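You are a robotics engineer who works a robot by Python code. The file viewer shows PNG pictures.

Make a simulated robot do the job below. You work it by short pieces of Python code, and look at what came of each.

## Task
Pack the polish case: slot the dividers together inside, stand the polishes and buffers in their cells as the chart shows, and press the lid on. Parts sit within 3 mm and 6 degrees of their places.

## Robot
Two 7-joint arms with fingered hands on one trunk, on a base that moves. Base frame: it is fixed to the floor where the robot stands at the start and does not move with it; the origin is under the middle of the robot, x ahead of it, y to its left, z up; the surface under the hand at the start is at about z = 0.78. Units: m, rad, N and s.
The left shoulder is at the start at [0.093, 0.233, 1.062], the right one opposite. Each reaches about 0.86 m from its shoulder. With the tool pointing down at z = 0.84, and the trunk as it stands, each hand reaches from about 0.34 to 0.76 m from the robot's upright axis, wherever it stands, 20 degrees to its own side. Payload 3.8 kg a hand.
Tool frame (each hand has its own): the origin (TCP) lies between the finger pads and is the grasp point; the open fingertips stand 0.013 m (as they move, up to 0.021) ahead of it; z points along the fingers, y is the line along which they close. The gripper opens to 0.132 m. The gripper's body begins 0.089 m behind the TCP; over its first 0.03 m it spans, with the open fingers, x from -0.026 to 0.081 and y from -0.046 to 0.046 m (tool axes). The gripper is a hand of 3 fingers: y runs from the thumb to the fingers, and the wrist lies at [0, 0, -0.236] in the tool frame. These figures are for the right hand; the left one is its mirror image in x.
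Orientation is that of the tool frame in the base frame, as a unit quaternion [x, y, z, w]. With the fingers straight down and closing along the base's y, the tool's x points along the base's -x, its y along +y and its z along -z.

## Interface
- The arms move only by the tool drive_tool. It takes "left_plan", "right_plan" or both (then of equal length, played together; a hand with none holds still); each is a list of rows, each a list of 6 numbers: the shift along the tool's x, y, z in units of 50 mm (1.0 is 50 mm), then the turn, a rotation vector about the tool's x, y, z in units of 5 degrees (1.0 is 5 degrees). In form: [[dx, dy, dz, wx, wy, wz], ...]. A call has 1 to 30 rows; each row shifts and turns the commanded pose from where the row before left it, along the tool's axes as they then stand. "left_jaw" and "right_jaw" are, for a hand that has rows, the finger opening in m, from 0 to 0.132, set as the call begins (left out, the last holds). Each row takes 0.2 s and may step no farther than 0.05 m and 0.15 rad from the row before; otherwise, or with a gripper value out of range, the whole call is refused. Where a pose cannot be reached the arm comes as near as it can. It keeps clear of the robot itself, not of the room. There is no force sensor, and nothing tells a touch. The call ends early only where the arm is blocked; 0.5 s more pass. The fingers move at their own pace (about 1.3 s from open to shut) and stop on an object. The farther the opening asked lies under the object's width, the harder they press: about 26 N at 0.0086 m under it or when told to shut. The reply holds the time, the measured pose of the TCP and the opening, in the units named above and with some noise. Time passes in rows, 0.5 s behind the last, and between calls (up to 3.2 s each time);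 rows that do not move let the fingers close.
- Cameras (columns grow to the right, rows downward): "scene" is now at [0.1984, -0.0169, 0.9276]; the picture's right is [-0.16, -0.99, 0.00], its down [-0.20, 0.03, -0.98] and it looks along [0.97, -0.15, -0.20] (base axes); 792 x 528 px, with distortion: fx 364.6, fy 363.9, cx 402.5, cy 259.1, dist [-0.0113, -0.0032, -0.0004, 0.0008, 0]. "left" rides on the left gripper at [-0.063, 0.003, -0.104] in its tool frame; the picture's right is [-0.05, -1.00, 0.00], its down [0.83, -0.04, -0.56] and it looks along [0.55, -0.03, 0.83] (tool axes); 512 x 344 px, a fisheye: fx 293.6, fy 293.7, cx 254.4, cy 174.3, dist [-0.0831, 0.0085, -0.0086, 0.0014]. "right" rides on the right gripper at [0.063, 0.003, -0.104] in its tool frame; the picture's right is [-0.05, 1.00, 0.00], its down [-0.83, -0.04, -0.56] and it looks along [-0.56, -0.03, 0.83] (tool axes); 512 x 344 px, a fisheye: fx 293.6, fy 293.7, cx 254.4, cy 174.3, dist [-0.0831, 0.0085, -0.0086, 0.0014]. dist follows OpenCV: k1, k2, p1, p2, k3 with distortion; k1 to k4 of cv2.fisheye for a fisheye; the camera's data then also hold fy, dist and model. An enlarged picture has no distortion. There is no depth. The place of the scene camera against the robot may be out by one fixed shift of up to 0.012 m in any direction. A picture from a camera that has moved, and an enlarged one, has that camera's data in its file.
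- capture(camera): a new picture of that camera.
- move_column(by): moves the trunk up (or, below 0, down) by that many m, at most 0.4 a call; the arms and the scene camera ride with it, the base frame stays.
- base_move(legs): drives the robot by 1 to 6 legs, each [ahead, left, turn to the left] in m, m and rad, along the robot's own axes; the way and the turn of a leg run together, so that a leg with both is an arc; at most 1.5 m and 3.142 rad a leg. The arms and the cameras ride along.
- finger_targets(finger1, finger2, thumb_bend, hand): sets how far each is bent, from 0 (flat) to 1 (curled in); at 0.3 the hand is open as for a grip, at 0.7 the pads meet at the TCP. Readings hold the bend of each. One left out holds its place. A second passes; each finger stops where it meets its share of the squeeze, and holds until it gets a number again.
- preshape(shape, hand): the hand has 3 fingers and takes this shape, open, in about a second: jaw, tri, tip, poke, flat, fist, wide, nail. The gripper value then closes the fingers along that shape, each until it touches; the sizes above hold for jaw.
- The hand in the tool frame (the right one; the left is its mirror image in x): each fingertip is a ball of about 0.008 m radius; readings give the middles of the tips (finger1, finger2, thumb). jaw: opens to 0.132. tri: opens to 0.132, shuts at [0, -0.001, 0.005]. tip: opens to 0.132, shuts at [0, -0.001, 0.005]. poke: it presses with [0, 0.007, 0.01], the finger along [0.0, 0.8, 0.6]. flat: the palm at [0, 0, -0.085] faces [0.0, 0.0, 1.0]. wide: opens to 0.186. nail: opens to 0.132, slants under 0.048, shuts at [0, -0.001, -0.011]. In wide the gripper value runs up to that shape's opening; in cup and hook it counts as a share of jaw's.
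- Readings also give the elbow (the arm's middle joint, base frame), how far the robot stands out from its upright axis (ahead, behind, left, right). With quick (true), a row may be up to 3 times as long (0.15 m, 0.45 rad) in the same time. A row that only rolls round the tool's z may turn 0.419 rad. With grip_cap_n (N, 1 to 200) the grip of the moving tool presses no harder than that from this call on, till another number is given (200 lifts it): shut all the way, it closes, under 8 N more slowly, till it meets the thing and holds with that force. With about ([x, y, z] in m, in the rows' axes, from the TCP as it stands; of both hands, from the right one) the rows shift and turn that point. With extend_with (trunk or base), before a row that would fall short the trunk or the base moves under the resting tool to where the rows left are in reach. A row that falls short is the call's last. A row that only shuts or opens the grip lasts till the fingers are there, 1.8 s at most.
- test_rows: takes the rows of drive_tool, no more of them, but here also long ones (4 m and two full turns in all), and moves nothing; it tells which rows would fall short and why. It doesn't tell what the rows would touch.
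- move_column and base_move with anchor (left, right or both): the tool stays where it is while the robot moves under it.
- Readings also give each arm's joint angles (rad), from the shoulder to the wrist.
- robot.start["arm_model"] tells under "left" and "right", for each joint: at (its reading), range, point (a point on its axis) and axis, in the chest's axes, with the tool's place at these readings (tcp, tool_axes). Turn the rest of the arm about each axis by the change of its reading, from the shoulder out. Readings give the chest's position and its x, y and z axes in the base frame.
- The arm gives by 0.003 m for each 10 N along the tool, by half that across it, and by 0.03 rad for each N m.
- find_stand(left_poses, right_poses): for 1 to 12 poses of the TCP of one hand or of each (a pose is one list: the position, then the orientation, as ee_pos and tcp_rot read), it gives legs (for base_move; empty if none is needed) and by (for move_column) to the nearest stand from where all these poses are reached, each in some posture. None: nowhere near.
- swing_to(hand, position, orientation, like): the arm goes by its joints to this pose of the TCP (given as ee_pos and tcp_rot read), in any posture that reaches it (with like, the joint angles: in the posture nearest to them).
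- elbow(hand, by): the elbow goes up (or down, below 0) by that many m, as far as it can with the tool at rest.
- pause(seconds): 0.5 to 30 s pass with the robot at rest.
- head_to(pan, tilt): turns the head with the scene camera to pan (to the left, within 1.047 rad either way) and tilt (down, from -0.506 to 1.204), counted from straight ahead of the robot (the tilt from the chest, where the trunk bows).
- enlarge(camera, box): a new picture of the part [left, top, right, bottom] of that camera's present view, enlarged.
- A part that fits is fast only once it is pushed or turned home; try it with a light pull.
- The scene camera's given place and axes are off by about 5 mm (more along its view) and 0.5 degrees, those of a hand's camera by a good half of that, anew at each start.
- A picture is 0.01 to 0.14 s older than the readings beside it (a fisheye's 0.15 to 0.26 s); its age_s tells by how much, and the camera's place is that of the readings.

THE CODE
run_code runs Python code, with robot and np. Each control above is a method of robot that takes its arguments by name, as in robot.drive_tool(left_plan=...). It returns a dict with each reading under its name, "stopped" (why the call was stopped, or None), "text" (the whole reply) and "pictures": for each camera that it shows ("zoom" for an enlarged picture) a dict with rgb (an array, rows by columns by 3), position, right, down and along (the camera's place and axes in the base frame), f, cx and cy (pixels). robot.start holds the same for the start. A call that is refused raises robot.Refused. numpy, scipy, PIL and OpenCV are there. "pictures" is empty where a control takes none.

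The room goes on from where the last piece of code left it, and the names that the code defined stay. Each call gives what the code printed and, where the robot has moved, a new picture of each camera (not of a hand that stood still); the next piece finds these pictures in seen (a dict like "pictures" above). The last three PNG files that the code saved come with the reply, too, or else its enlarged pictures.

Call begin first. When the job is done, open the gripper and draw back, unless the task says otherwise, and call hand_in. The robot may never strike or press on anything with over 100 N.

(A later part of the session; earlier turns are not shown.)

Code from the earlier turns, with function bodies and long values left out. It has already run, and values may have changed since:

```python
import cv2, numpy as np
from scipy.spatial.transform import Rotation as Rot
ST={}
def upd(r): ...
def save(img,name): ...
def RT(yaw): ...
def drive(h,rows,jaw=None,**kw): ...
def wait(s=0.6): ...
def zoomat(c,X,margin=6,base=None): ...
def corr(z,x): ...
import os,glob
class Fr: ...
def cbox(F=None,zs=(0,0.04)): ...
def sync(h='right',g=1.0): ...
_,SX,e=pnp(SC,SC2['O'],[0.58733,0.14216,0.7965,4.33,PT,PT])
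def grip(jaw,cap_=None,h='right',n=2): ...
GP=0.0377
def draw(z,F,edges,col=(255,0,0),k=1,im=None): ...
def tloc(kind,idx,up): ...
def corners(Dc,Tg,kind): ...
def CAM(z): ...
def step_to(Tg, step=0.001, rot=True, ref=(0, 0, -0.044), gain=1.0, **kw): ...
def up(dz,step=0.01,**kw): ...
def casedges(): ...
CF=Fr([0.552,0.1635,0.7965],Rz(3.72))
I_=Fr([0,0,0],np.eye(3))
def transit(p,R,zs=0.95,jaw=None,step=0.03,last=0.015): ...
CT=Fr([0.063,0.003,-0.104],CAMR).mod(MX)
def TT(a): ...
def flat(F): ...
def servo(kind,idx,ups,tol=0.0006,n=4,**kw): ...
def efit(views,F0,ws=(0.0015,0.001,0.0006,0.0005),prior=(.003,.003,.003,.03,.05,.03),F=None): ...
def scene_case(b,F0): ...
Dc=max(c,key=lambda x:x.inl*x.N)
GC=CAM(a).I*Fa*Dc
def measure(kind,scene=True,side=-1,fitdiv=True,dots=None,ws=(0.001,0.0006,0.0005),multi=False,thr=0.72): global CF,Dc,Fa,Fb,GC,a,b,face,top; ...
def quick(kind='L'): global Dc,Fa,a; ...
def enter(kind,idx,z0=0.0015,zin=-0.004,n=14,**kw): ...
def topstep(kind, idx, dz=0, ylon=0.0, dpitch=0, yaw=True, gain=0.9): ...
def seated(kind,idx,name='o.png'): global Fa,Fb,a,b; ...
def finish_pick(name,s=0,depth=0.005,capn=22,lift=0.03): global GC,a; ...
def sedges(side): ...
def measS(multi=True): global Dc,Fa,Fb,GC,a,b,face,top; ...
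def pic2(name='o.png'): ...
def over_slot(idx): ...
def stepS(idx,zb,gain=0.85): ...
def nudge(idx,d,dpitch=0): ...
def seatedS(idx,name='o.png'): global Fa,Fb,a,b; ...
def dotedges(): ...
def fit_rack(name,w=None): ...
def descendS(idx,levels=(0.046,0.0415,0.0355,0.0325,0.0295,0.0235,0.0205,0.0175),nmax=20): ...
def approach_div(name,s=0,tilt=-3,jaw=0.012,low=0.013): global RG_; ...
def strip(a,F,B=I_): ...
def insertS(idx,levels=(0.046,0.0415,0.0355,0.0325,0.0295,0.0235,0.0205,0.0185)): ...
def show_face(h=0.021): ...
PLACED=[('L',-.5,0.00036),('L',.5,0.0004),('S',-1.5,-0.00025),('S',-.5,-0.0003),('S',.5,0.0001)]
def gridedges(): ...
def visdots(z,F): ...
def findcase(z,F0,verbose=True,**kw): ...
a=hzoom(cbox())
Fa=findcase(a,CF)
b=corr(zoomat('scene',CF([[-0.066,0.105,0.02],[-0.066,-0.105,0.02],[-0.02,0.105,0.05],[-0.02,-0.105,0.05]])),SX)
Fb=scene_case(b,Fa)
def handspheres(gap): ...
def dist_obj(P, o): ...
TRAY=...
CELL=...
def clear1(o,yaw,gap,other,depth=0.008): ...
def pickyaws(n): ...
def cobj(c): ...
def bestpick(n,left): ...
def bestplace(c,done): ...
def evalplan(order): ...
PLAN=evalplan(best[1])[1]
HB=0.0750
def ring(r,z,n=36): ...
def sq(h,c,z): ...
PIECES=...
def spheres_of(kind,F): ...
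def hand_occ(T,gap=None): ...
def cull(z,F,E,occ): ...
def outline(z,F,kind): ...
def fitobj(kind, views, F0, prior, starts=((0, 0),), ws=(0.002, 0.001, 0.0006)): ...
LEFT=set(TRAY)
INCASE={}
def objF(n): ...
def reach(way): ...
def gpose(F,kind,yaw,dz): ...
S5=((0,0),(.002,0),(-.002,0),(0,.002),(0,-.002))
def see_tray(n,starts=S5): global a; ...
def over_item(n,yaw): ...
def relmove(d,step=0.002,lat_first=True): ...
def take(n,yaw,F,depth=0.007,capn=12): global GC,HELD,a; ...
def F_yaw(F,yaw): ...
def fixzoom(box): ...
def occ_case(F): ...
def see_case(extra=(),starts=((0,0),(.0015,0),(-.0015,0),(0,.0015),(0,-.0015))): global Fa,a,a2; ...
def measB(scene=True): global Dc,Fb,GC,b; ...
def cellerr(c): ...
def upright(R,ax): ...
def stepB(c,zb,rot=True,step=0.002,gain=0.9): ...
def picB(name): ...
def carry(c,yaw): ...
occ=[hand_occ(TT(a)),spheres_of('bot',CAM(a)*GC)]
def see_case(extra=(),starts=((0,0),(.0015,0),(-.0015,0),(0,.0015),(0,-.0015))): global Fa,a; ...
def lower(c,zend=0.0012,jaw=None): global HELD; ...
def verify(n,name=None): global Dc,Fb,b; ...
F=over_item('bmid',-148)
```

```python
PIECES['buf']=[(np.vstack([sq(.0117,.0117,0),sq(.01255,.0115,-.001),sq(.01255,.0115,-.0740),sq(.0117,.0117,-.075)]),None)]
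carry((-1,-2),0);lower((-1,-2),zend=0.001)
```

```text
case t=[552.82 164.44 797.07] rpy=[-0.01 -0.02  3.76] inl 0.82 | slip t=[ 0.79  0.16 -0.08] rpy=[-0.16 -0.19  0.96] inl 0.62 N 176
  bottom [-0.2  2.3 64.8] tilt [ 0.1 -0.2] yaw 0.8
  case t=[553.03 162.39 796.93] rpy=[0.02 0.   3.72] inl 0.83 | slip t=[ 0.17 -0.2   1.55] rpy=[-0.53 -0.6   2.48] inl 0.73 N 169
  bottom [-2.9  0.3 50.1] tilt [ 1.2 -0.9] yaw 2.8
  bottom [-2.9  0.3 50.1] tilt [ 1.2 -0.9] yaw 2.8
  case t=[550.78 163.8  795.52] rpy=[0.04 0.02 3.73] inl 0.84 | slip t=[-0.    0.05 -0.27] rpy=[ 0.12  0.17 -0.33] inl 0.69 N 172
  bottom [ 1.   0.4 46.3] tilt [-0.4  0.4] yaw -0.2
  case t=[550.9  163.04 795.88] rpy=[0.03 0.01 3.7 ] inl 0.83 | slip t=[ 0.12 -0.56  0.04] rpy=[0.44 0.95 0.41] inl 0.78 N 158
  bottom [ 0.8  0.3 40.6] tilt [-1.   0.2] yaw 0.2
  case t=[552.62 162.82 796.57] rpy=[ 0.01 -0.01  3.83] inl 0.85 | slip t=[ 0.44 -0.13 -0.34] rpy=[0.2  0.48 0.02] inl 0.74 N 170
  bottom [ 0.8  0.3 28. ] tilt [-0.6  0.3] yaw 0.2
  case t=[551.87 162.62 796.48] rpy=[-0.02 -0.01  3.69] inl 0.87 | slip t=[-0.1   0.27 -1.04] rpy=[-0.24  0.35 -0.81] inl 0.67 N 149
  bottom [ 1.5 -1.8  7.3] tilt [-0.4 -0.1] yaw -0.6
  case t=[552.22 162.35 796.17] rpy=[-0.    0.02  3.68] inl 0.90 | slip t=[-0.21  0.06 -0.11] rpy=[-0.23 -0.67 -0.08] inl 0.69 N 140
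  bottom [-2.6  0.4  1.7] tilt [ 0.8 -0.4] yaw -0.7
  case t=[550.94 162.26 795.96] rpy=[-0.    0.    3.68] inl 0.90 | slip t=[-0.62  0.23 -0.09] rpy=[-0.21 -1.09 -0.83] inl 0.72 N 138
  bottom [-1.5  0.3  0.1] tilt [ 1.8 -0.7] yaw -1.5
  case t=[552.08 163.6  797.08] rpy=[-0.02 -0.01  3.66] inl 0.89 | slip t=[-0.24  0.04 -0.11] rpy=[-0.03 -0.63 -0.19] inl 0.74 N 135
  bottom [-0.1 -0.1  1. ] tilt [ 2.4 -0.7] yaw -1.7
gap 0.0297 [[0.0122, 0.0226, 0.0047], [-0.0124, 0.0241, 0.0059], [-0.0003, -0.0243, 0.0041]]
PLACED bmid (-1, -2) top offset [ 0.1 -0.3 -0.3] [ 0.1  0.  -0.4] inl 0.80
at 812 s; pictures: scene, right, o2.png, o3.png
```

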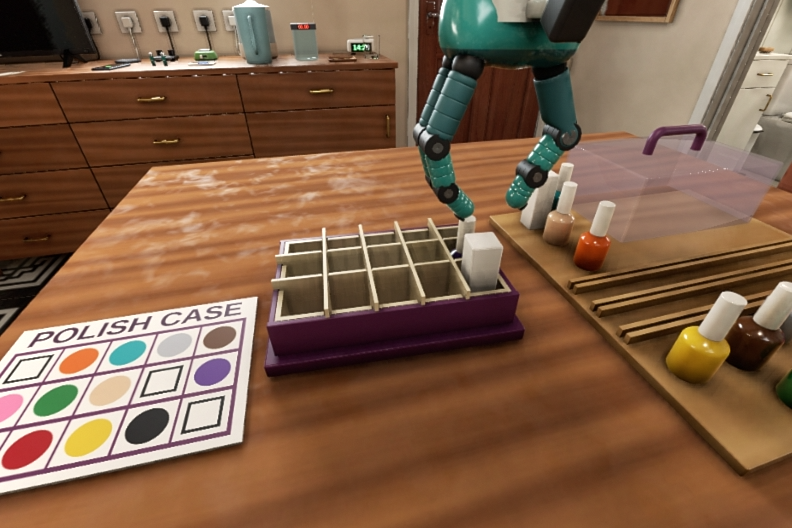

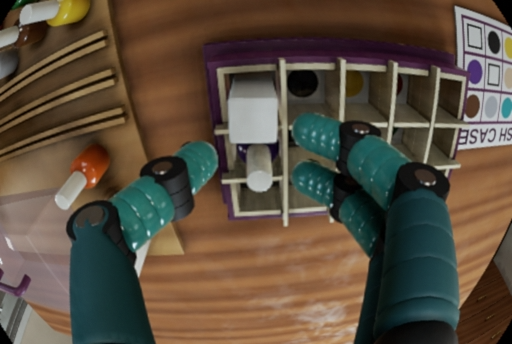

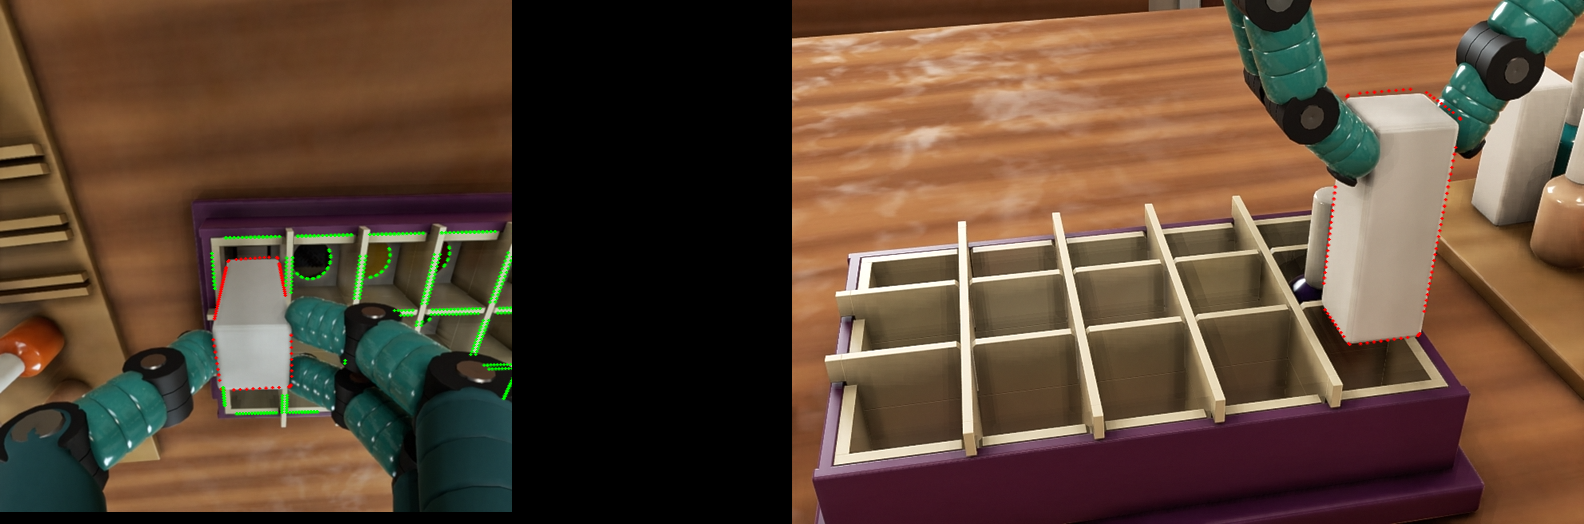

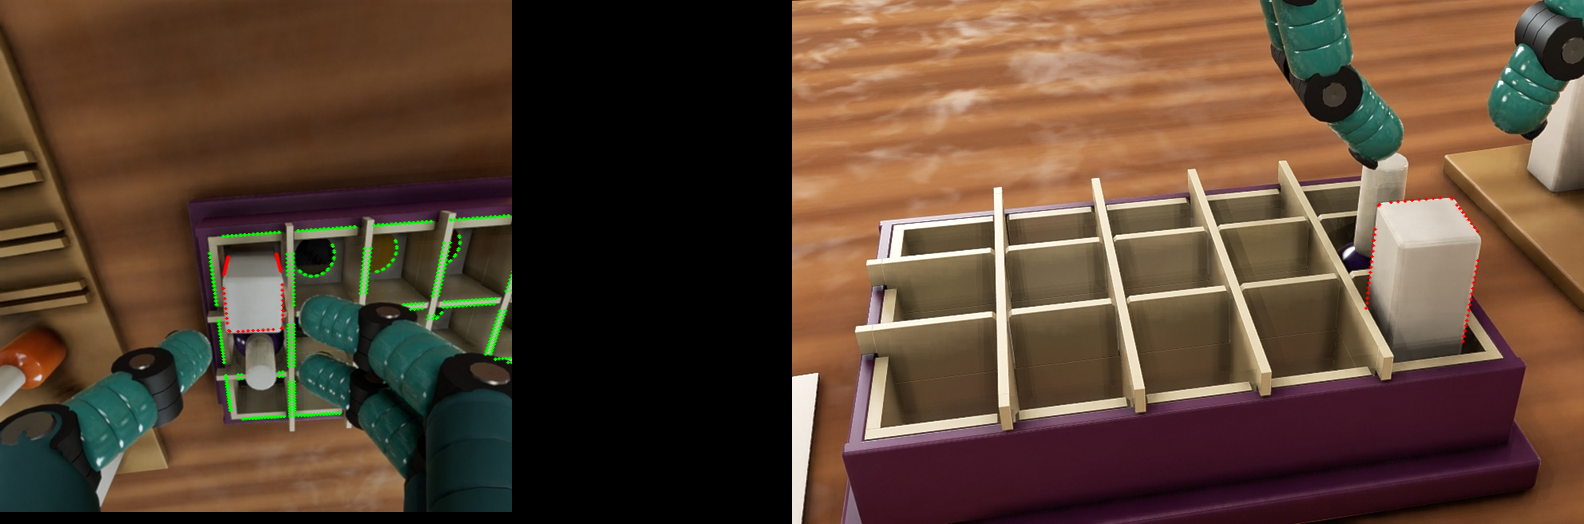

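```python
def do(n,c,ypick,yplace,depth=0.007,zend=0.002,jaw=None):
    upd(robot.head_to(pan=-0.7,tilt=0.55))
    F=over_item(n,ypick)
    if F.inl<0.7: save(draw(a,F,F.V[0][2]),'o.png');raise RuntimeError('poor view')
    take(n,ypick,F,depth=depth)
    if GC.inl<0.7 or ST['right_finger_gap']<0.003: raise RuntimeError('grip doubtful')
    carry(c,yplace);lower(c,zend=zend,jaw=jaw)
do('beige',(0,0),18.7,0)
```

```text
beige seen t=[635.37 -53.39 865.34] rpy=[ 0. -0.  0.] shift [0.9 1.3 0.3] inl 0.98 N 130
beige seen t=[635.6  -54.53 865.73] rpy=[-0. -0.  0.] shift [ 0.2 -1.1  0.7] inl 0.96 N 112
   in tool [ 0.2  3.9 14.7]
beige seen t=[635.94 -54.28 865.47] rpy=[ 0. -0.  0.] shift [0.3 0.3 0.5] inl 0.96 N 114
   in tool [-0.6  2.2  2.2]
beige seen t=[634.93 -55.27 866.35] rpy=[-0. -0.  0.] shift [-1.  -1.   1.3] inl 0.93 N 112
   in tool [-0.6  2.3 -3.2]
gap 0.0055 [[0.012, 0.0101, 0.0049], [-0.0127, 0.0109, 0.0044], [-0.0001, -0.0095, 0.0038]]
held t=[-0.4   3.82 -4.1 ] rpy=[ 177.47    1.33 -161.46] inl 0.99 N 90 gap 0.0051
  case t=[551.17 163.16 796.32] rpy=[-0.05  0.02  3.72] inl 0.84 | slip t=[ 0.09 -0.2   0.08] rpy=[0.47 0.23 0.  ] inl 0.79 N 192
  bottom [ 1.5  1.6 66.7] tilt [ 0.1 -0.8] 
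  case t=[551.29 162.39 797.05] rpy=[-0.    0.03  3.71] inl 0.84 | slip t=[0.01 0.05 0.01] rpy=[-0.   -0.01  0.  ] inl 0.80 N 192
  bottom [-0.2 -0.2 49.6] tilt [ 0.3 -0.1] 
  bottom [-0.2 -0.2 49.6] tilt [ 0.3 -0.1] 
  case t=[551.28 162.3  796.47] rpy=[-0.05  0.04  3.74] inl 0.84 | slip t=[ 0.04 -0.   -0.06] rpy=[-0.02  0.   -0.  ] inl 0.78 N 193
  bottom [-0.4 -1.8 45.8] tilt [0.3 0. ] 
  case t=[551.17 163.85 797.07] rpy=[0.02 0.01 3.73] inl 0.84 | slip t=[-0.01  0.04  0.03] rpy=[-0.01  0.02 -0.  ] inl 0.79 N 193
  bottom [ 1.   0.  46.7] tilt [ 0.2 -0.1] 
  case t=[551.1  162.85 795.91] rpy=[-0.02  0.    3.74] inl 0.86 | slip t=[-0.13 -0.06  0.19] rpy=[ 0.03 -0.07 -0.  ] inl 0.78 N 192
  bottom [ 0.5 -0.8 40.2] tilt [ 0.2 -0. ] 
  case t=[552.23 163.23 795.37] rpy=[-0.01  0.01  3.7 ] inl 0.83 | slip t=[-0.    0.   -0.09] rpy=[ 0.11 -0.2  -0.  ] inl 0.75 N 175
  bottom [-0.9  0.3 29.1] tilt [-0.  -0.1] 
  case t=[551.14 163.78 796.06] rpy=[ 0.  -0.   3.8] inl 0.88 | slip t=[ 0.07  0.03 -0.07] rpy=[-0.17  0.11 -0.  ] inl 0.82 N 74
  bottom [0.1 0.2 9.3] tilt [0.1 0. ] 
  case t=[552.07 163.02 796.23] rpy=[ 0.02 -0.    3.76] inl 0.83 | slip t=[-0.33 -0.14  0.45] rpy=[ 0.19 -0.44 -0.  ] inl 0.81 N 75
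  bottom [-0.1  0.1  1.7] tilt [-0.3 -0. ] 
gap 0.016 [[0.0124, 0.0154, 0.0055], [-0.0125, 0.0146, 0.0045], [-0.0003, -0.0157, 0.0041]]
PLACED beige (0, 0) top offset [-1.3  1.1  0.7] [0.  0.1 0. ] inl 0.85
at 854 s; pictures: scene, right, o1.png, o2.png, o3.png
```

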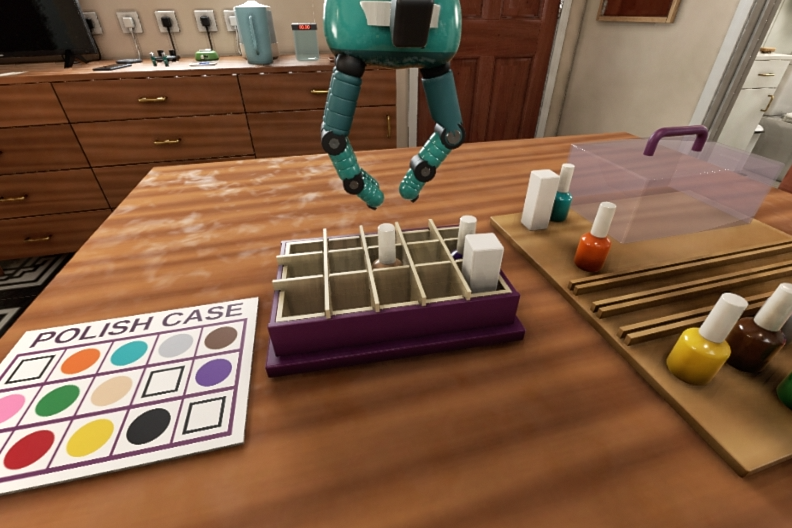

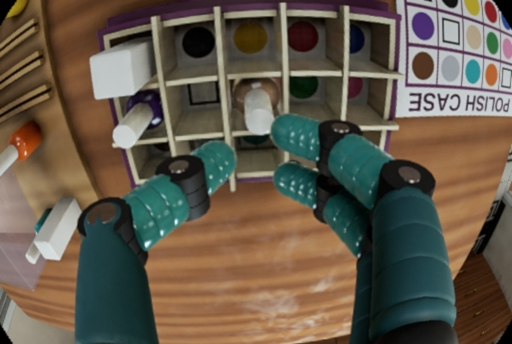

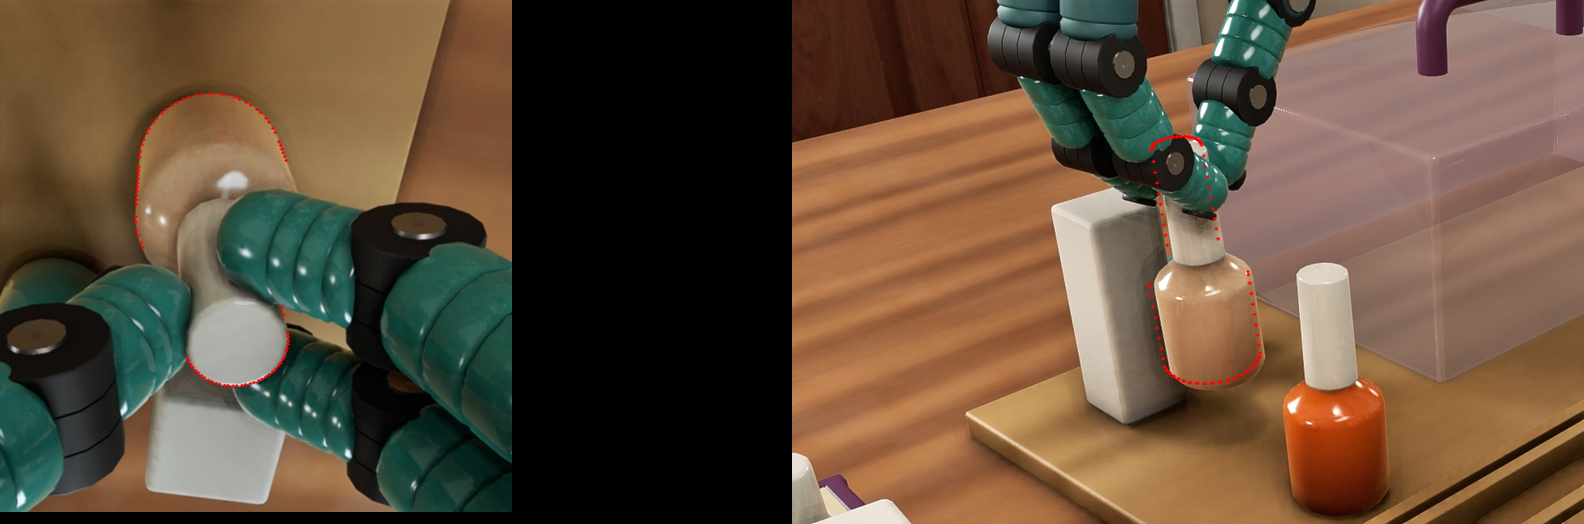

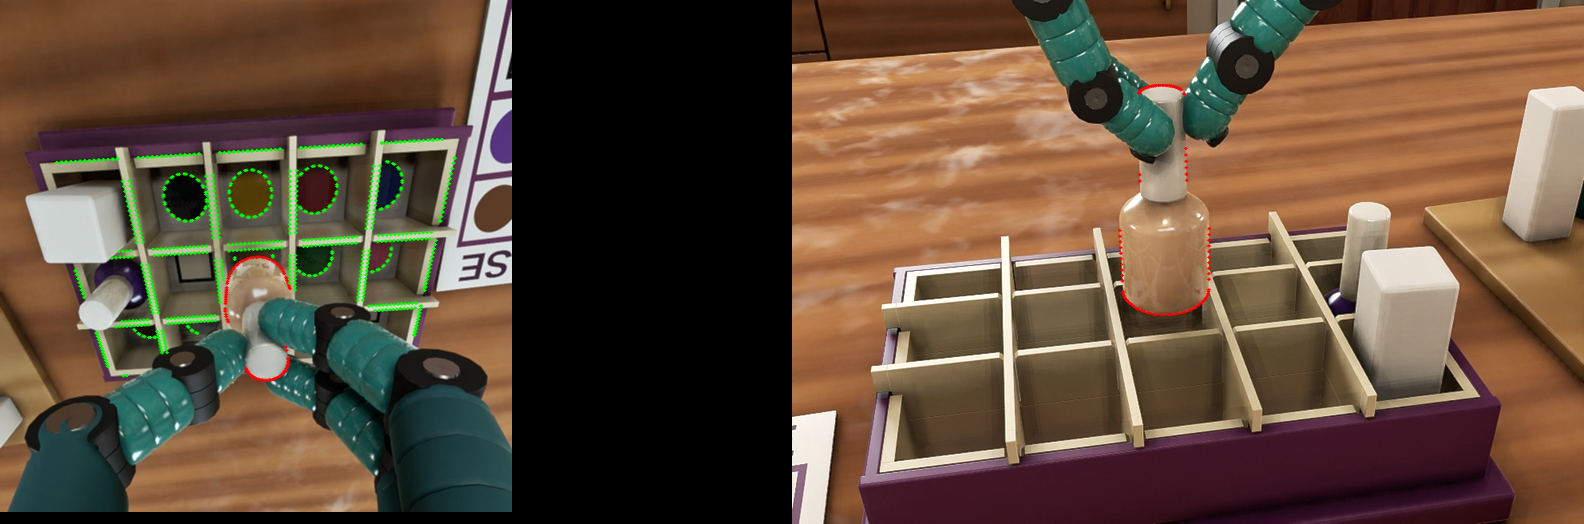

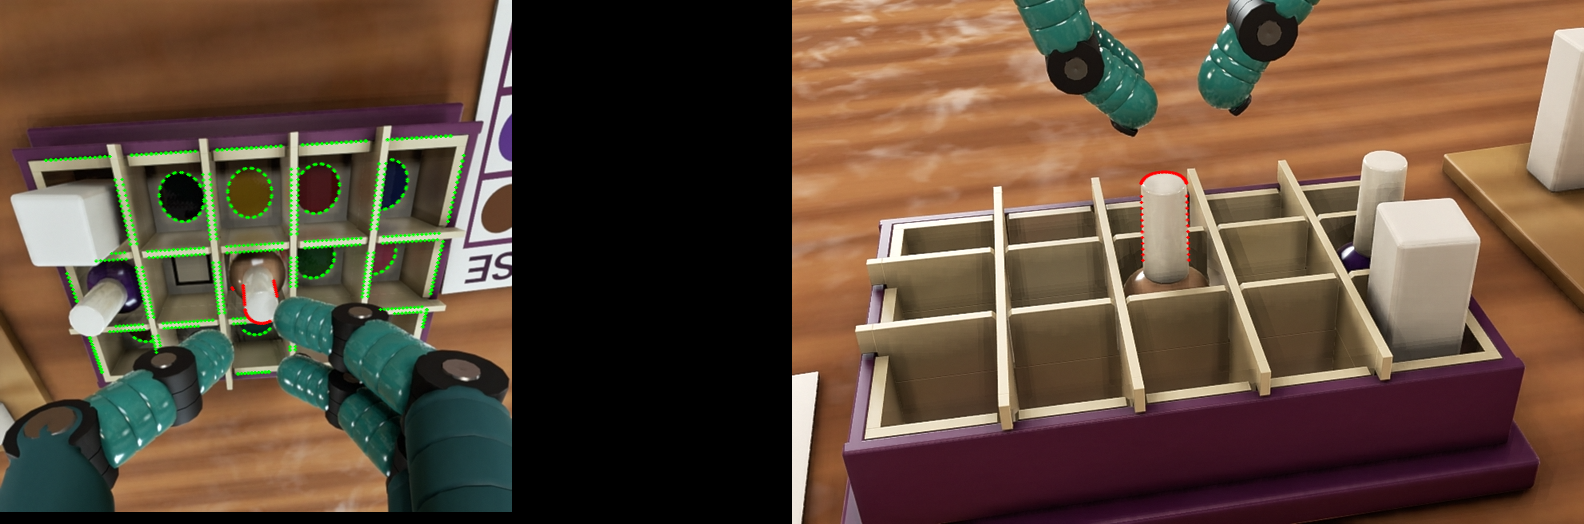

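```python
def tidy():
    for f in('o1.png','o2.png'):
        if os.path.exists(f): os.remove(f)
do('blue',(-1,2),-71.3,0,zend=0.0008);tidy()
```

```text
blue seen t=[ 433.03 -251.99  865.88] rpy=[-0. -0.  0.] shift [ 2.8 -1.   0.9] inl 0.90 N 130
blue seen t=[ 432.15 -252.87  865.76] rpy=[-0. -0.  0.] shift [-0.9 -0.9  0.8] inl 0.98 N 112
   in tool [-0.   3.4 14.1]
blue seen t=[ 431.52 -250.89  866.42] rpy=[-0. -0.  0.] shift [-0.6  2.   1.4] inl 0.92 N 120
   in tool [-0.1  1.3  1.8]
blue seen t=[ 432.1  -251.36  864.87] rpy=[-0. -0.  0.] shift [ 0.6 -0.5 -0.1] inl 0.92 N 114
   in tool [ 0.9  2.3 -3.6]
gap 0.0051 [[0.0115, 0.0113, 0.0047], [-0.0122, 0.0046, 0.004], [-0.0001, -0.0105, 0.0019]]
held t=[ 1.78  3.17 -3.93] rpy=[179.36  -2.94 108.65] inl 0.94 N 98 gap 0.0047
  case t=[551.75 164.22 796.23] rpy=[-0.02 -0.03  3.72] inl 0.81 | slip t=[ 0.53 -0.08  0.17] rpy=[-0.37  0.81 -0.  ] inl 0.70 N 199
  bottom [ 3.8 -2.  65.3] tilt [-0.3  0.8] 
  case t=[551.24 162.55 796.65] rpy=[-0.04 -0.02  3.65] inl 0.81 | slip t=[ 0.02 -0.09 -0.09] rpy=[0.05 0.04 0.  ] inl 0.82 N 195
  bottom [ 0.5 -0.6 48.3] tilt [0.2 0.3] 
  bottom [ 0.5 -0.6 48.3] tilt [0.2 0.3] 
  case t=[552.01 162.91 796.  ] rpy=[-0.01 -0.01  3.77] inl 0.80 | slip t=[ 0.08 -0.03 -0.08] rpy=[0.02 0.07 0.  ] inl 0.79 N 197
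  bottom [ 0.8 -0.  40.9] tilt [0.3 0.3] 
  case t=[552.58 163.31 797.87] rpy=[-0.01 -0.01  3.66] inl 0.79 | slip t=[0.   0.03 0.04] rpy=[-0.05 -0.02  0.  ] inl 0.77 N 197
  bottom [ 0.4 -1.1 29.4] tilt [0.2 0.4] 
  case t=[551.07 162.51 795.47] rpy=[-0.03  0.01  3.67] inl 0.77 | slip t=[ 0.03 -0.13 -0.22] rpy=[-0.21  0.04 -0.  ] inl 0.67 N 86
  bottom [-0.8  0.3  6.5] tilt [0.  0.5] 
  case t=[552.7  163.04 795.84] rpy=[-0.01 -0.03  3.76] inl 0.73 | slip t=[ 0.27 -0.64 -0.94] rpy=[-0.05  0.25 -0.  ] inl 0.73 N 83
  bottom [0.  0.2 0.6] tilt [0.  0.7] 
gap 0.0145 [[0.0116, 0.014, 0.0053], [-0.0119, 0.0112, 0.0037], [0.0002, -0.0137, 0.0035]]
PLACED blue (-1, 2) top offset [1.4 2.5 0.6] [0.2 0.1 0. ] inl 0.82
at 900 s; pictures: scene, right, o3.png
```

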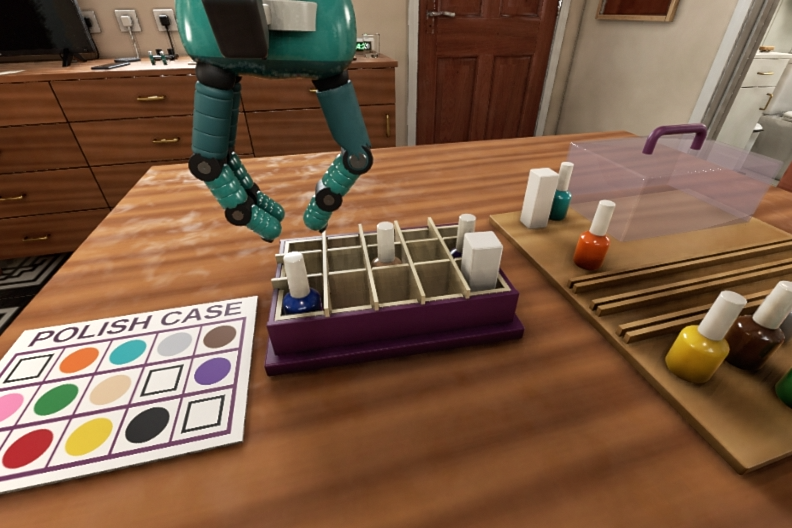

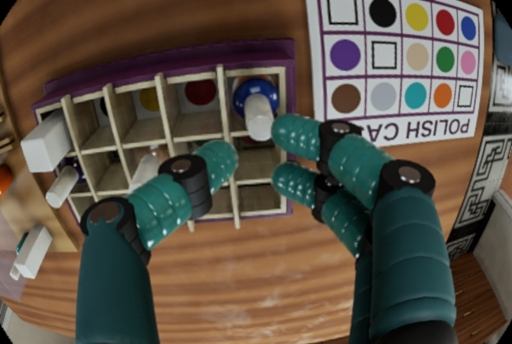

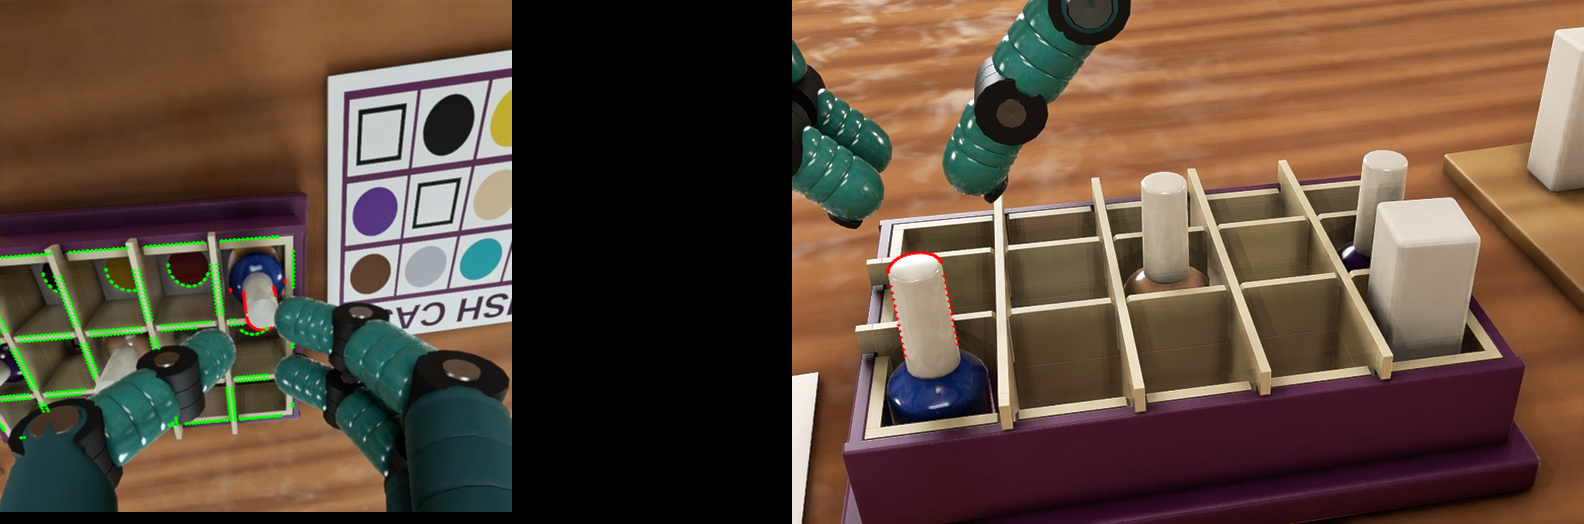

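```python
def release(kind,jaw=None):
    for cn in(3,1): drive('right',[[0.]*6]*3,0.0,grip_cap_n=cn)
    grip(jaw or(0.016 if kind=='bot' else 0.031),n=3)
def see_placed(n,starts=S5):
    global b,Fb,Dc
    c=INCASE[n];kind=TRAY[n][0];wait(0.7);see_case()
    b=corr(zoomat('scene',cbox(zs=(0.02,0.085))),SX);Fb=scene_case(b,Fa)
    oc=lambda F:[spheres_of(TRAY[m][0],F*Fr([q[0]*GP,q[1]*GP,HB],np.eye(3))) for m,q in INCASE.items() if m!=n]
    low=lambda F:(F([[c[0]*GP+x,c[1]*GP+y,z] for x in(-.01,.01) for y in(-.01,.01) for z in(.005,.018,.03)]),np.full(12,0.014))
    Dc=fitobj(kind,[(a,Fa,[hand_occ(TT(a)),low(Fa)]+oc(Fa)),(b,Fb,[hand_occ(Fb*Fa.I*TT(a)),low(Fb)]+oc(Fb))],Fr([c[0]*GP,c[1]*GP,HB+(0.0007 if kind=='bot' else -0.0003)],np.eye(3)),(.003,.003,.0007,.004,.004,1e-5 if kind=='bot' else .05),starts)
    return Dc
OFF={}
def verify(n,name=None):
    c=INCASE[n];see_placed(n);OFF[n]=((Dc.t-[c[0]*GP,c[1]*GP,HB])*1000).round(1)
    print('PLACED',n,c,'top offset',OFF[n],Rot.from_matrix(Dc.R).as_euler('xyz',degrees=True).round(1),'inl %.2f N %d'%(Dc.inl,Dc.N))
    if name: picB(name)
def recenter(n,yaw,depth=0.006,capn=5,jaw=None):
    global GC,HELD
    c=INCASE[n];kind=TRAY[n][0];R=RT(3.7+yaw);o=[0,0.0026 if kind=='bot' else 0,0]
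    transit(CF([c[0]*GP,c[1]*GP,HB+0.03])-R@o,R,zs=0.91,jaw=jaw or(0.018 if kind=='bot' else 0.032))
    for dz in(0.015,0.003,0):
        see_placed(n);d=(Fa*Dc).t+[0,0,0.0047-depth+dz]-R@o-TT(a).t;relmove(d,0.002)
    see_placed(n);g=TT(a).I*Fa*Dc;print('in tool',g)
    GC=CT.I*g;HELD=n;del INCASE[n]
    grip(0.0,capn,n=5);up(0.003,0.001);measB();bot,ax,yw=cellerr(c)
    for k in range(3):
        stepB(c,0.003,rot=(k==0),step=0.001);measB();bot,ax,yw=cellerr(c)
        if np.abs(bot[:2]).max()<0.0007: break
    setdown(c,jaw=jaw)
def setdown(c,zend=0.0006,jaw=None):
    global HELD
    kind=TRAY[HELD][0]
    for k in range(3):
        stepB(c,zend,rot=False,step=0.001,gain=0.9 if k==0 else 0);measB(scene=True);bot,ax,yw=cellerr(c)
        if bot[2]<zend+0.0008: break
    release(kind,jaw);INCASE[HELD]=c;n=HELD;HELD=None
    up(0.014,0.002);up(0.026,0.008);wait(0.5);sync();verify(n,'o3.png')
recenter('blue',0)
```

```text
in tool t=[0.67 2.49 0.09] rpy=[ 179.9    -0.07 -179.9 ]
gap 0.0033 [[0.0117, 0.0137, 0.0044], [-0.0127, 0.0086, 0.0057], [-0.0002, -0.0112, 0.0046]]
  case t=[551.95 162.79 795.76] rpy=[-0.02 -0.01  3.63] inl 0.80 | slip t=[-0.71  0.85  0.18] rpy=[-1.83 -0.02  0.  ] inl 0.62 N 141
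  bottom [-0.   0.9  2.9] tilt [0.1 1.8] 
  case t=[552.02 161.94 796.7 ] rpy=[-0.02 -0.01  3.67] inl 0.82 | slip t=[-0.08 -0.16  0.01] rpy=[ 0.67 -0.34 -0.  ] inl 0.74 N 144
  bottom [0.8 0.2 3.1] tilt [-0.2 -0.6] 
  case t=[552.27 161.77 796.9 ] rpy=[-0.06 -0.    3.76] inl 0.78 | slip t=[ 0.08 -0.12 -0.03] rpy=[0.1  0.35 0.  ] inl 0.83 N 131
  bottom [-0.8 -0.5  2.9] tilt [ 0.2 -0.7] 
  case t=[551.56 162.3  797.29] rpy=[-0.02 -0.02  3.68] inl 0.81 | slip t=[ 0.09  0.15 -0.36] rpy=[-0.18 -0.49  0.  ] inl 0.70 N 142
  bottom [1.1 0.2 2.3] tilt [-0.3 -0.5] 
  case t=[551.78 164.18 795.28] rpy=[-0.01  0.    3.7 ] inl 0.79 | slip t=[ 0.09  0.02 -0.12] rpy=[0.02 0.13 0.  ] inl 0.72 N 138
  bottom [ 0.4 -0.1  0.7] tilt [-0.1 -0.6] 
gap 0.0154 [[0.0117, 0.0161, 0.0056], [-0.012, 0.0156, 0.0051], [0.0004, -0.0169, 0.0049]]
PLACED blue (-1, 2) top offset [-0.8  0.5  1.8] [ 0.  -0.2 -0. ] inl 0.90 N 110
at 925 s; pictures: scene, right, o3.png
```

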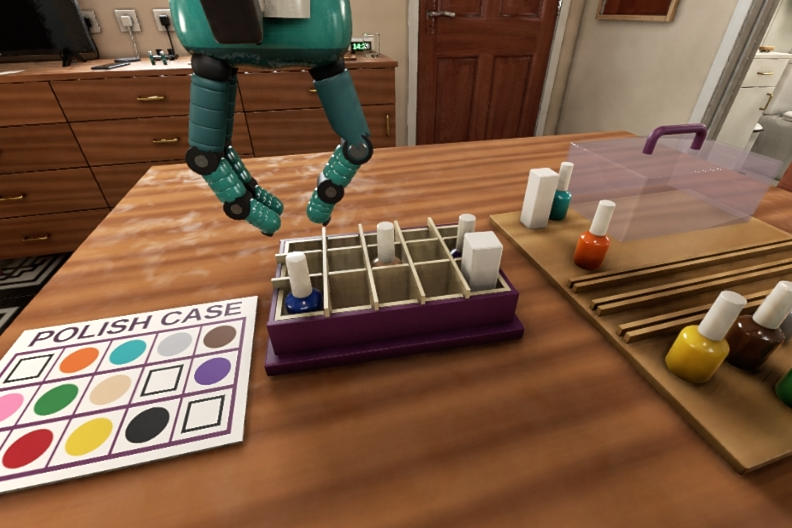

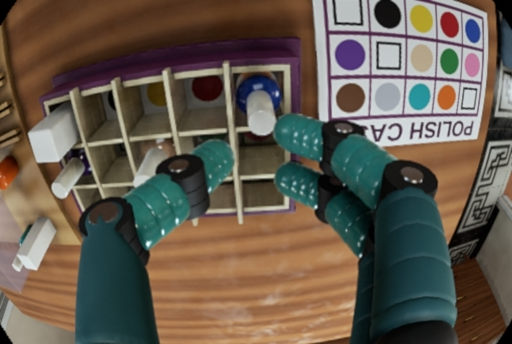

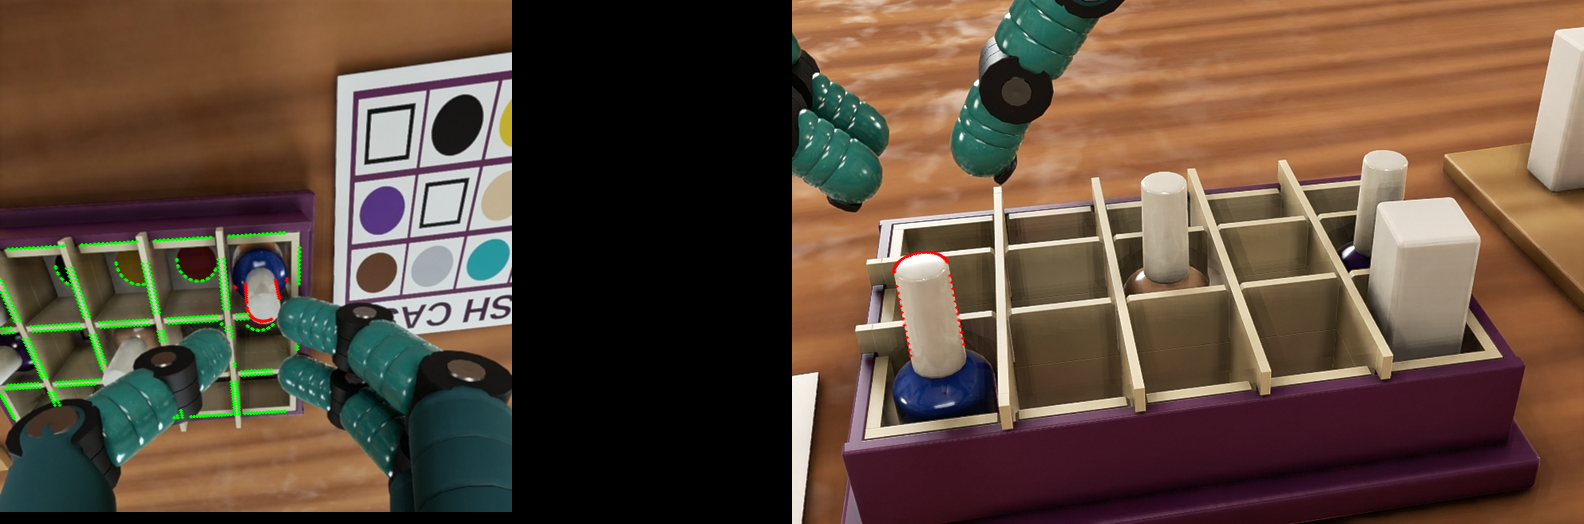

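```python
def lower(c,zend=0.0006,jaw=None):
    kind=TRAY[HELD][0];tol=0.0011 if kind=='bot' else 0.0015
    bot,ax,yw=cellerr(c)
    for k in range(4):
        if np.abs(bot[:2]).max()<tol and bot[2]<0.0485 and np.linalg.norm(ax[:2])<0.02: break
        stepB(c,0.0465);measB();bot,ax,yw=cellerr(c)
    for z in (0.040,0.029,0.010,zend+0.003):
        stepB(c,z,rot=(kind=='buf' and z>0.008),step=0.002 if z in(0.040,zend+0.003) else 0.003);measB();bot,ax,yw=cellerr(c)
        if bot[2]>z+0.0035 or np.linalg.norm(ax[:2])>0.06 or np.abs(bot[:2]).max()>0.0035 or Dc.inl<0.4: picB('o3.png');raise RuntimeError('check')
    for k in range(3):
        if np.abs(bot[:2]).max()<0.0008: break
        stepB(c,zend+0.003,rot=False,step=0.001);measB();bot,ax,yw=cellerr(c)
    setdown(c,zend,jaw)
def do(n,c,ypick,yplace,depth=0.007,zend=0.0006,jaw=None,capn=7):
    upd(robot.head_to(pan=-0.7,tilt=0.55))
    F=over_item(n,ypick)
    if F.inl<0.7: save(draw(a,F,F.V[0][2]),'o.png');raise RuntimeError('poor view')
    take(n,ypick,F,depth=depth,capn=capn)
    if GC.inl<0.7 or ST['right_finger_gap']<0.002: raise RuntimeError('grip doubtful')
    carry(c,yplace);lower(c,zend=zend,jaw=jaw)
do('bfar',(0,-1),-82,-90,depth=0.008,zend=0.0);tidy()
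```

```text
bfar seen t=[676.63 -42.8  868.01] rpy=[-0.  -0.   6.1] shift [0.3 1.2 3. ] inl 0.98 N 96
bfar seen t=[677.43 -42.55 866.85] rpy=[-0.   -0.    5.87] shift [0.8 0.2 1.8] inl 0.87 N 100
   in tool [-0.1  0.2 13.9]
bfar seen t=[676.85 -43.15 865.97] rpy=[-0.   -0.    6.04] shift [-0.6 -0.6  1. ] inl 0.88 N 100
   in tool [ 0.1 -0.2  1.7]
bfar seen t=[676.04 -42.21 866.55] rpy=[-0.   -0.    6.14] shift [-0.8  0.9  1.6] inl 0.89 N 100
   in tool [ 0.8  0.4 -2.3]
gap 0.0237 [[0.0121, 0.0191, 0.005], [-0.0129, 0.0191, 0.0049], [0.0002, -0.0193, 0.0033]]
held t=[ 1.68 -0.3  -3.24] rpy=[179.33  -0.35  90.38] inl 0.96 N 90 gap 0.024
  case t=[550.65 162.8  795.59] rpy=[-0.    0.08  3.69] inl 0.74 | slip t=[-0.13 -0.87 -1.06] rpy=[ 0.64 -0.08 -0.56] inl 0.78 N 164
  bottom [ 2.4  1.7 65.1] tilt [-0.1 -0.7] yaw -0.5
  case t=[551.87 163.91 795.57] rpy=[-0.06  0.05  3.66] inl 0.81 | slip t=[ 0.03 -0.17 -0.02] rpy=[ 0.04 -0.1   0.05] inl 0.76 N 164
  bottom [-0.4 -1.  49.9] tilt [-0.2 -0.1] yaw -0.9
  bottom [-0.4 -1.  49.9] tilt [-0.2 -0.1] yaw -0.9
  case t=[552.09 163.45 796.54] rpy=[-0.03  0.05  3.69] inl 0.81 | slip t=[-0.42  0.08  0.09] rpy=[-0.01 -0.39 -0.04] inl 0.73 N 165
  bottom [-0.2  0.1 46.4] tilt [-0.5 -0.2] yaw -0.2
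  case t=[553.03 163.12 795.87] rpy=[-0.04  0.06  3.75] inl 0.76 | slip t=[-0.04 -0.78 -1.22] rpy=[ 0.2  -0.56  3.3 ] inl 0.66 N 160
  bottom [ 1.3  0.4 39. ] tilt [-1.   0.1] yaw 3.7
  case t=[551.72 163.95 795.44] rpy=[0.01 0.04 3.69] inl 0.81 | slip t=[ 0.05  0.05 -0.06] rpy=[-0.16 -0.3   0.12] inl 0.70 N 156
  bottom [-0.1  0.1 28.4] tilt [-0.1  0.1] yaw -0.2
  case t=[551.55 163.16 796.84] rpy=[-0.05  0.04  3.56] inl 0.82 | slip t=[-0.1  -0.05 -0.12] rpy=[ 0.02 -0.21 -0.16] inl 0.65 N 133
  bottom [ 0.3 -0.4 10.1] tilt [-0.4  0.1] yaw -0.3
  case t=[551.18 162.62 796.69] rpy=[0.01 0.05 3.68] inl 0.84 | slip t=[ 0.08 -0.17  0.04] rpy=[ 0.65  0.69 -0.27] inl 0.69 N 115
  bottom [-1.4  0.8  2.9] tilt [ 0.3 -0.6] yaw -0.6
  case t=[551.69 162.06 795.33] rpy=[-0.    0.07  3.69] inl 0.80 | slip t=[-0.05 -0.22 -0.2 ] rpy=[ 0.47 -0.53  0.29] inl 0.65 N 120
  bottom [1.5 0.7 2.8] tilt [-0.1 -1.1] yaw -0.3
  case t=[553.44 163.49 796.84] rpy=[-0.04  0.03  3.74] inl 0.83 | slip t=[0.   0.27 0.08] rpy=[-0.8   0.07 -0.18] inl 0.71 N 132
  bottom [ 0.2 -2.   4. ] tilt [-0.2 -0.2] yaw -0.5
  case t=[551.21 163.38 797.39] rpy=[-0.02  0.05  3.72] inl 0.83 | slip t=[ 0.01 -0.13  0.03] rpy=[ 0.36 -0.03  0.02] inl 0.65 N 117
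  bottom [-0.4  1.4  2.5] tilt [-0.1 -0.6] yaw -0.5
  case t=[552.66 162.88 797.01] rpy=[-0.03  0.02  3.71] inl 0.84 | slip t=[0.06 0.28 0.11] rpy=[-0.72 -0.06  0.26] inl 0.64 N 132
  bottom [ 0.2 -2.2  1.6] tilt [-0.2  0.1] yaw -0.2
  case t=[552.35 163.28 796.76] rpy=[-0.01  0.04  3.71] inl 0.86 | slip t=[-0.03 -0.08 -0.1 ] rpy=[ 0.21 -0.06 -0.25] inl 0.66 N 110
  bottom [ 0.3 -0.9 -0.6] tilt [-0.2 -0.1] yaw -0.5
gap 0.0294 [[0.0128, 0.0234, 0.0054], [-0.0111, 0.0233, 0.0053], [0.0001, -0.0251, 0.0045]]
PLACED bfar (0, -1) top offset [ 0.5 -1.2 -1.5] [ 0.3 -0.2 -0.1] inl 0.78 N 104
at 978 s; pictures: scene, right, o3.png
```

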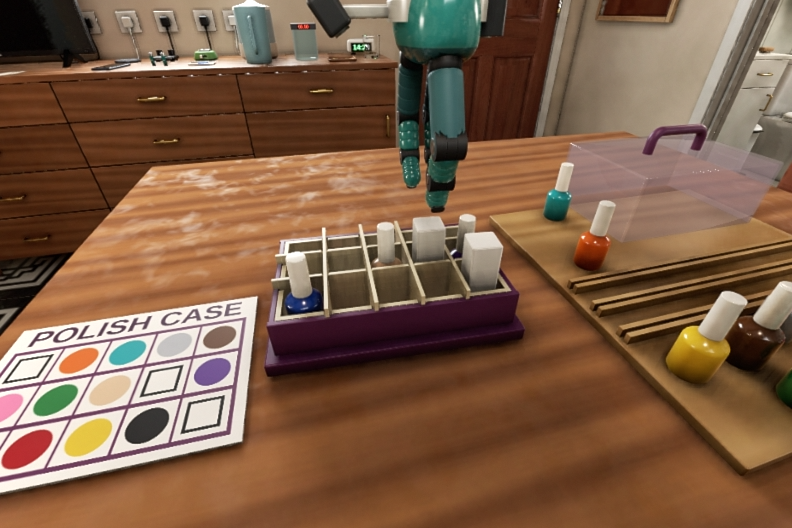

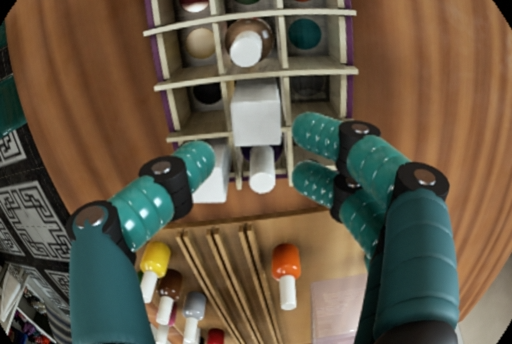

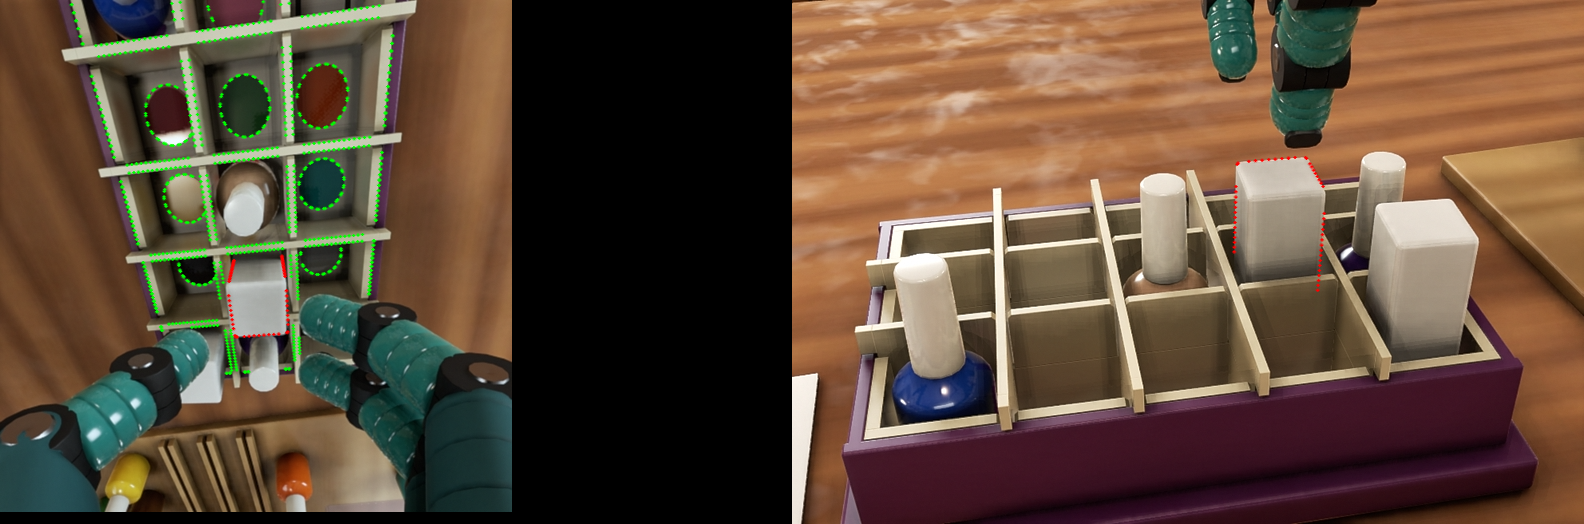

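```python
print(TRAY); print(LEFT); print(INCASE); print(CELL); print(PLAN)
r=robot.capture(camera='scene')
from PIL import Image
Image.fromarray(r['pictures']['scene']['rgb']).save('s0.png')
```

```text
{'teal': ('bot', 0.6948, -0.0831, 0.865, 0), 'beige': ('bot', np.float64(0.6349252187873393), np.float64(-0.05526984113704349), 0.865, np.float64(1.4786612784060899e-06)), 'orange': ('bot', 0.5806, -0.0664, 0.865, 0), 'yellow': ('bot', 0.4309, -0.0657, 0.865, 0), 'brown': ('bot', 0.4356, -0.118, 0.865, 0), 'green': ('bot', 0.3924, -0.1278, 0.865, 0), 'grey': ('bot', 0.4588, -0.1704, 0.865, 0), 'pink': ('bot', 0.4067, -0.2026, 0.865, 0), 'blue': ('bot', np.float64(0.4320995333182664), np.float64(-0.2513576328582738), 0.865, np.float64(1.3294526058465936e-06)), 'red': ('bot', 0.4711, -0.2955, 0.865, 0), 'purple': ('bot', np.float64(0.4782515596822615), np.float64(-0.3409816115343409), 0.865, np.float64(-2.6398924348743515e-07)), 'black': ('bot', 0.4263, -0.3411, 0.865, 0), 'bfar': ('buf', np.float64(0.6760446714408828), np.float64(-0.042214986232025305), 0.865, np.float64(6.135385852807478)), 'bmid': ('buf', np.float64(0.46999454728075496), np.float64(-0.22681487043212442), 0.865, np.float64(31.71582532656866)), 'bright': ('buf', 0.4269, -0.2953, 0.865, 82)}
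{'brown', 'bright', 'red', 'orange', 'yellow', 'black', 'green', 'grey', 'teal', 'pink'}
{'purple': (0, -2), 'bmid': (-1, -2), 'beige': (0, 0), 'blue': (-1, 2), 'bfar': (0, -1)}
{'orange': (1, 1), 'teal': (1, 0), 'grey': (1, -1), 'brown': (1, -2), 'pink': (0, 2), 'green': (0, 1), 'beige': (0, 0), 'purple': (0, -2), 'blue': (-1, 2), 'red': (-1, 1), 'yellow': (-1, 0), 'black': (-1, -1)}
[('purple', (0, -2), -56.3, 15.4, 0, 20.0), ('bmid', (-1, -2), -148.0, 12.7, 0, 18.5), ('beige', (0, 0), 18.7, 12.7, 0, 20.0), ('blue', (-1, 2), -71.3, 14.5, 0, 20.0), ('bfar', (0, -1), -82.0, 15.2, -90, 15.7), ('black', (-1, -1), -86.3, 10.1, 45, 0.9), ('yellow', (-1, 0), -41.3, 22.3, 45, 3.4), ('grey', (1, -1), -41.3, 17.5, 0, 4.4), ('red', (-1, 1), -26.3, 14.4, -90, 12.2), ('green', (0, 1), -11.3, 12.2, -45, 10.2), ('pink', (0, 2), -41.3, 38.6, -45, 10.2), ('teal', (1, 0), -56.3, 13.9, -45, 3.4), ('brown', (1, -2), -41.3, 100.9, -135, 3.4), ('bright', (1, 2), -8.0, 177.7, 0, 18.5), ('orange', (1, 1), -41.3, 61.2, 90, 1.5)]
at 978 s; pictures: s0.png
```

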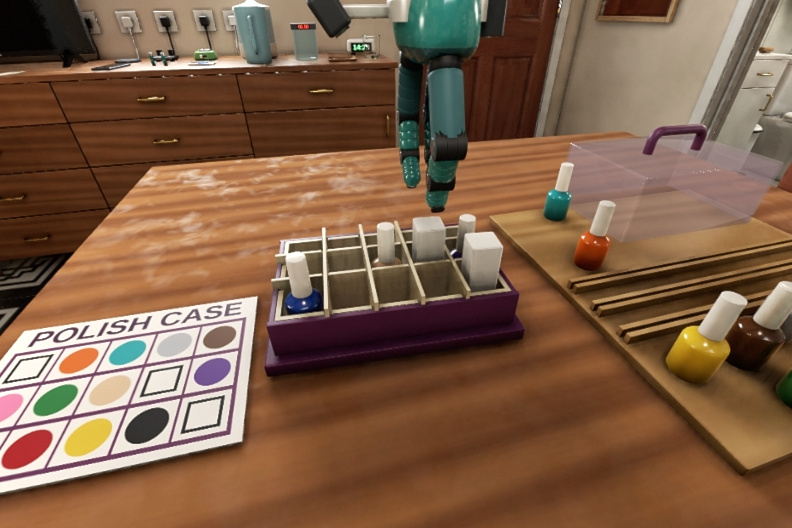

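```python
upd(robot.head_to(pan=-0.7,tilt=0.55))
F=over_item('black',-86.3)
print(F.inl)
if F.inl<0.7: save(draw(a,F,F.V[0][2]),'o.png');raise RuntimeError('poor view')
take('black',-86.3,F,depth=0.0053,capn=7)
```

```text
black seen t=[ 427.91 -340.34  865.31] rpy=[-0. -0. -0.] shift [1.6 0.8 0.3] inl 0.97 N 110
0.9727272727272728
black seen t=[ 427.85 -339.5   865.84] rpy=[-0. -0. -0.] shift [-0.1  0.8  0.8] inl 0.97 N 100
   in tool [ 0.3  2.1 17. ]
black seen t=[ 427.56 -339.7   866.15] rpy=[ 0. -0. -0.] shift [-0.3 -0.2  1.2] inl 0.90 N 98
   in tool [-0.8  1.4  2.5]
black seen t=[ 428.14 -340.69  865.64] rpy=[ 0. -0. -0.] shift [ 0.6 -1.   0.6] inl 0.93 N 88
   in tool [0.2 4.1 0.1]
black seen t=[ 427.88 -339.05  865.06] rpy=[-0.  0. -0.] shift [-0.3  1.6  0.1] inl 0.96 N 84
   in tool [-0.4  3.2 -0. ]
gap 0.0049 [[0.0123, 0.0106, 0.0046], [-0.0123, 0.0126, 0.0048], [-0.0008, -0.0098, 0.0045]]
held t=[-1.22  3.85  0.86] rpy=[-179.86   -1.73   93.73] inl 0.93 N 84 gap 0.0048
at 999 s; pictures: scene, right, o1.png
```

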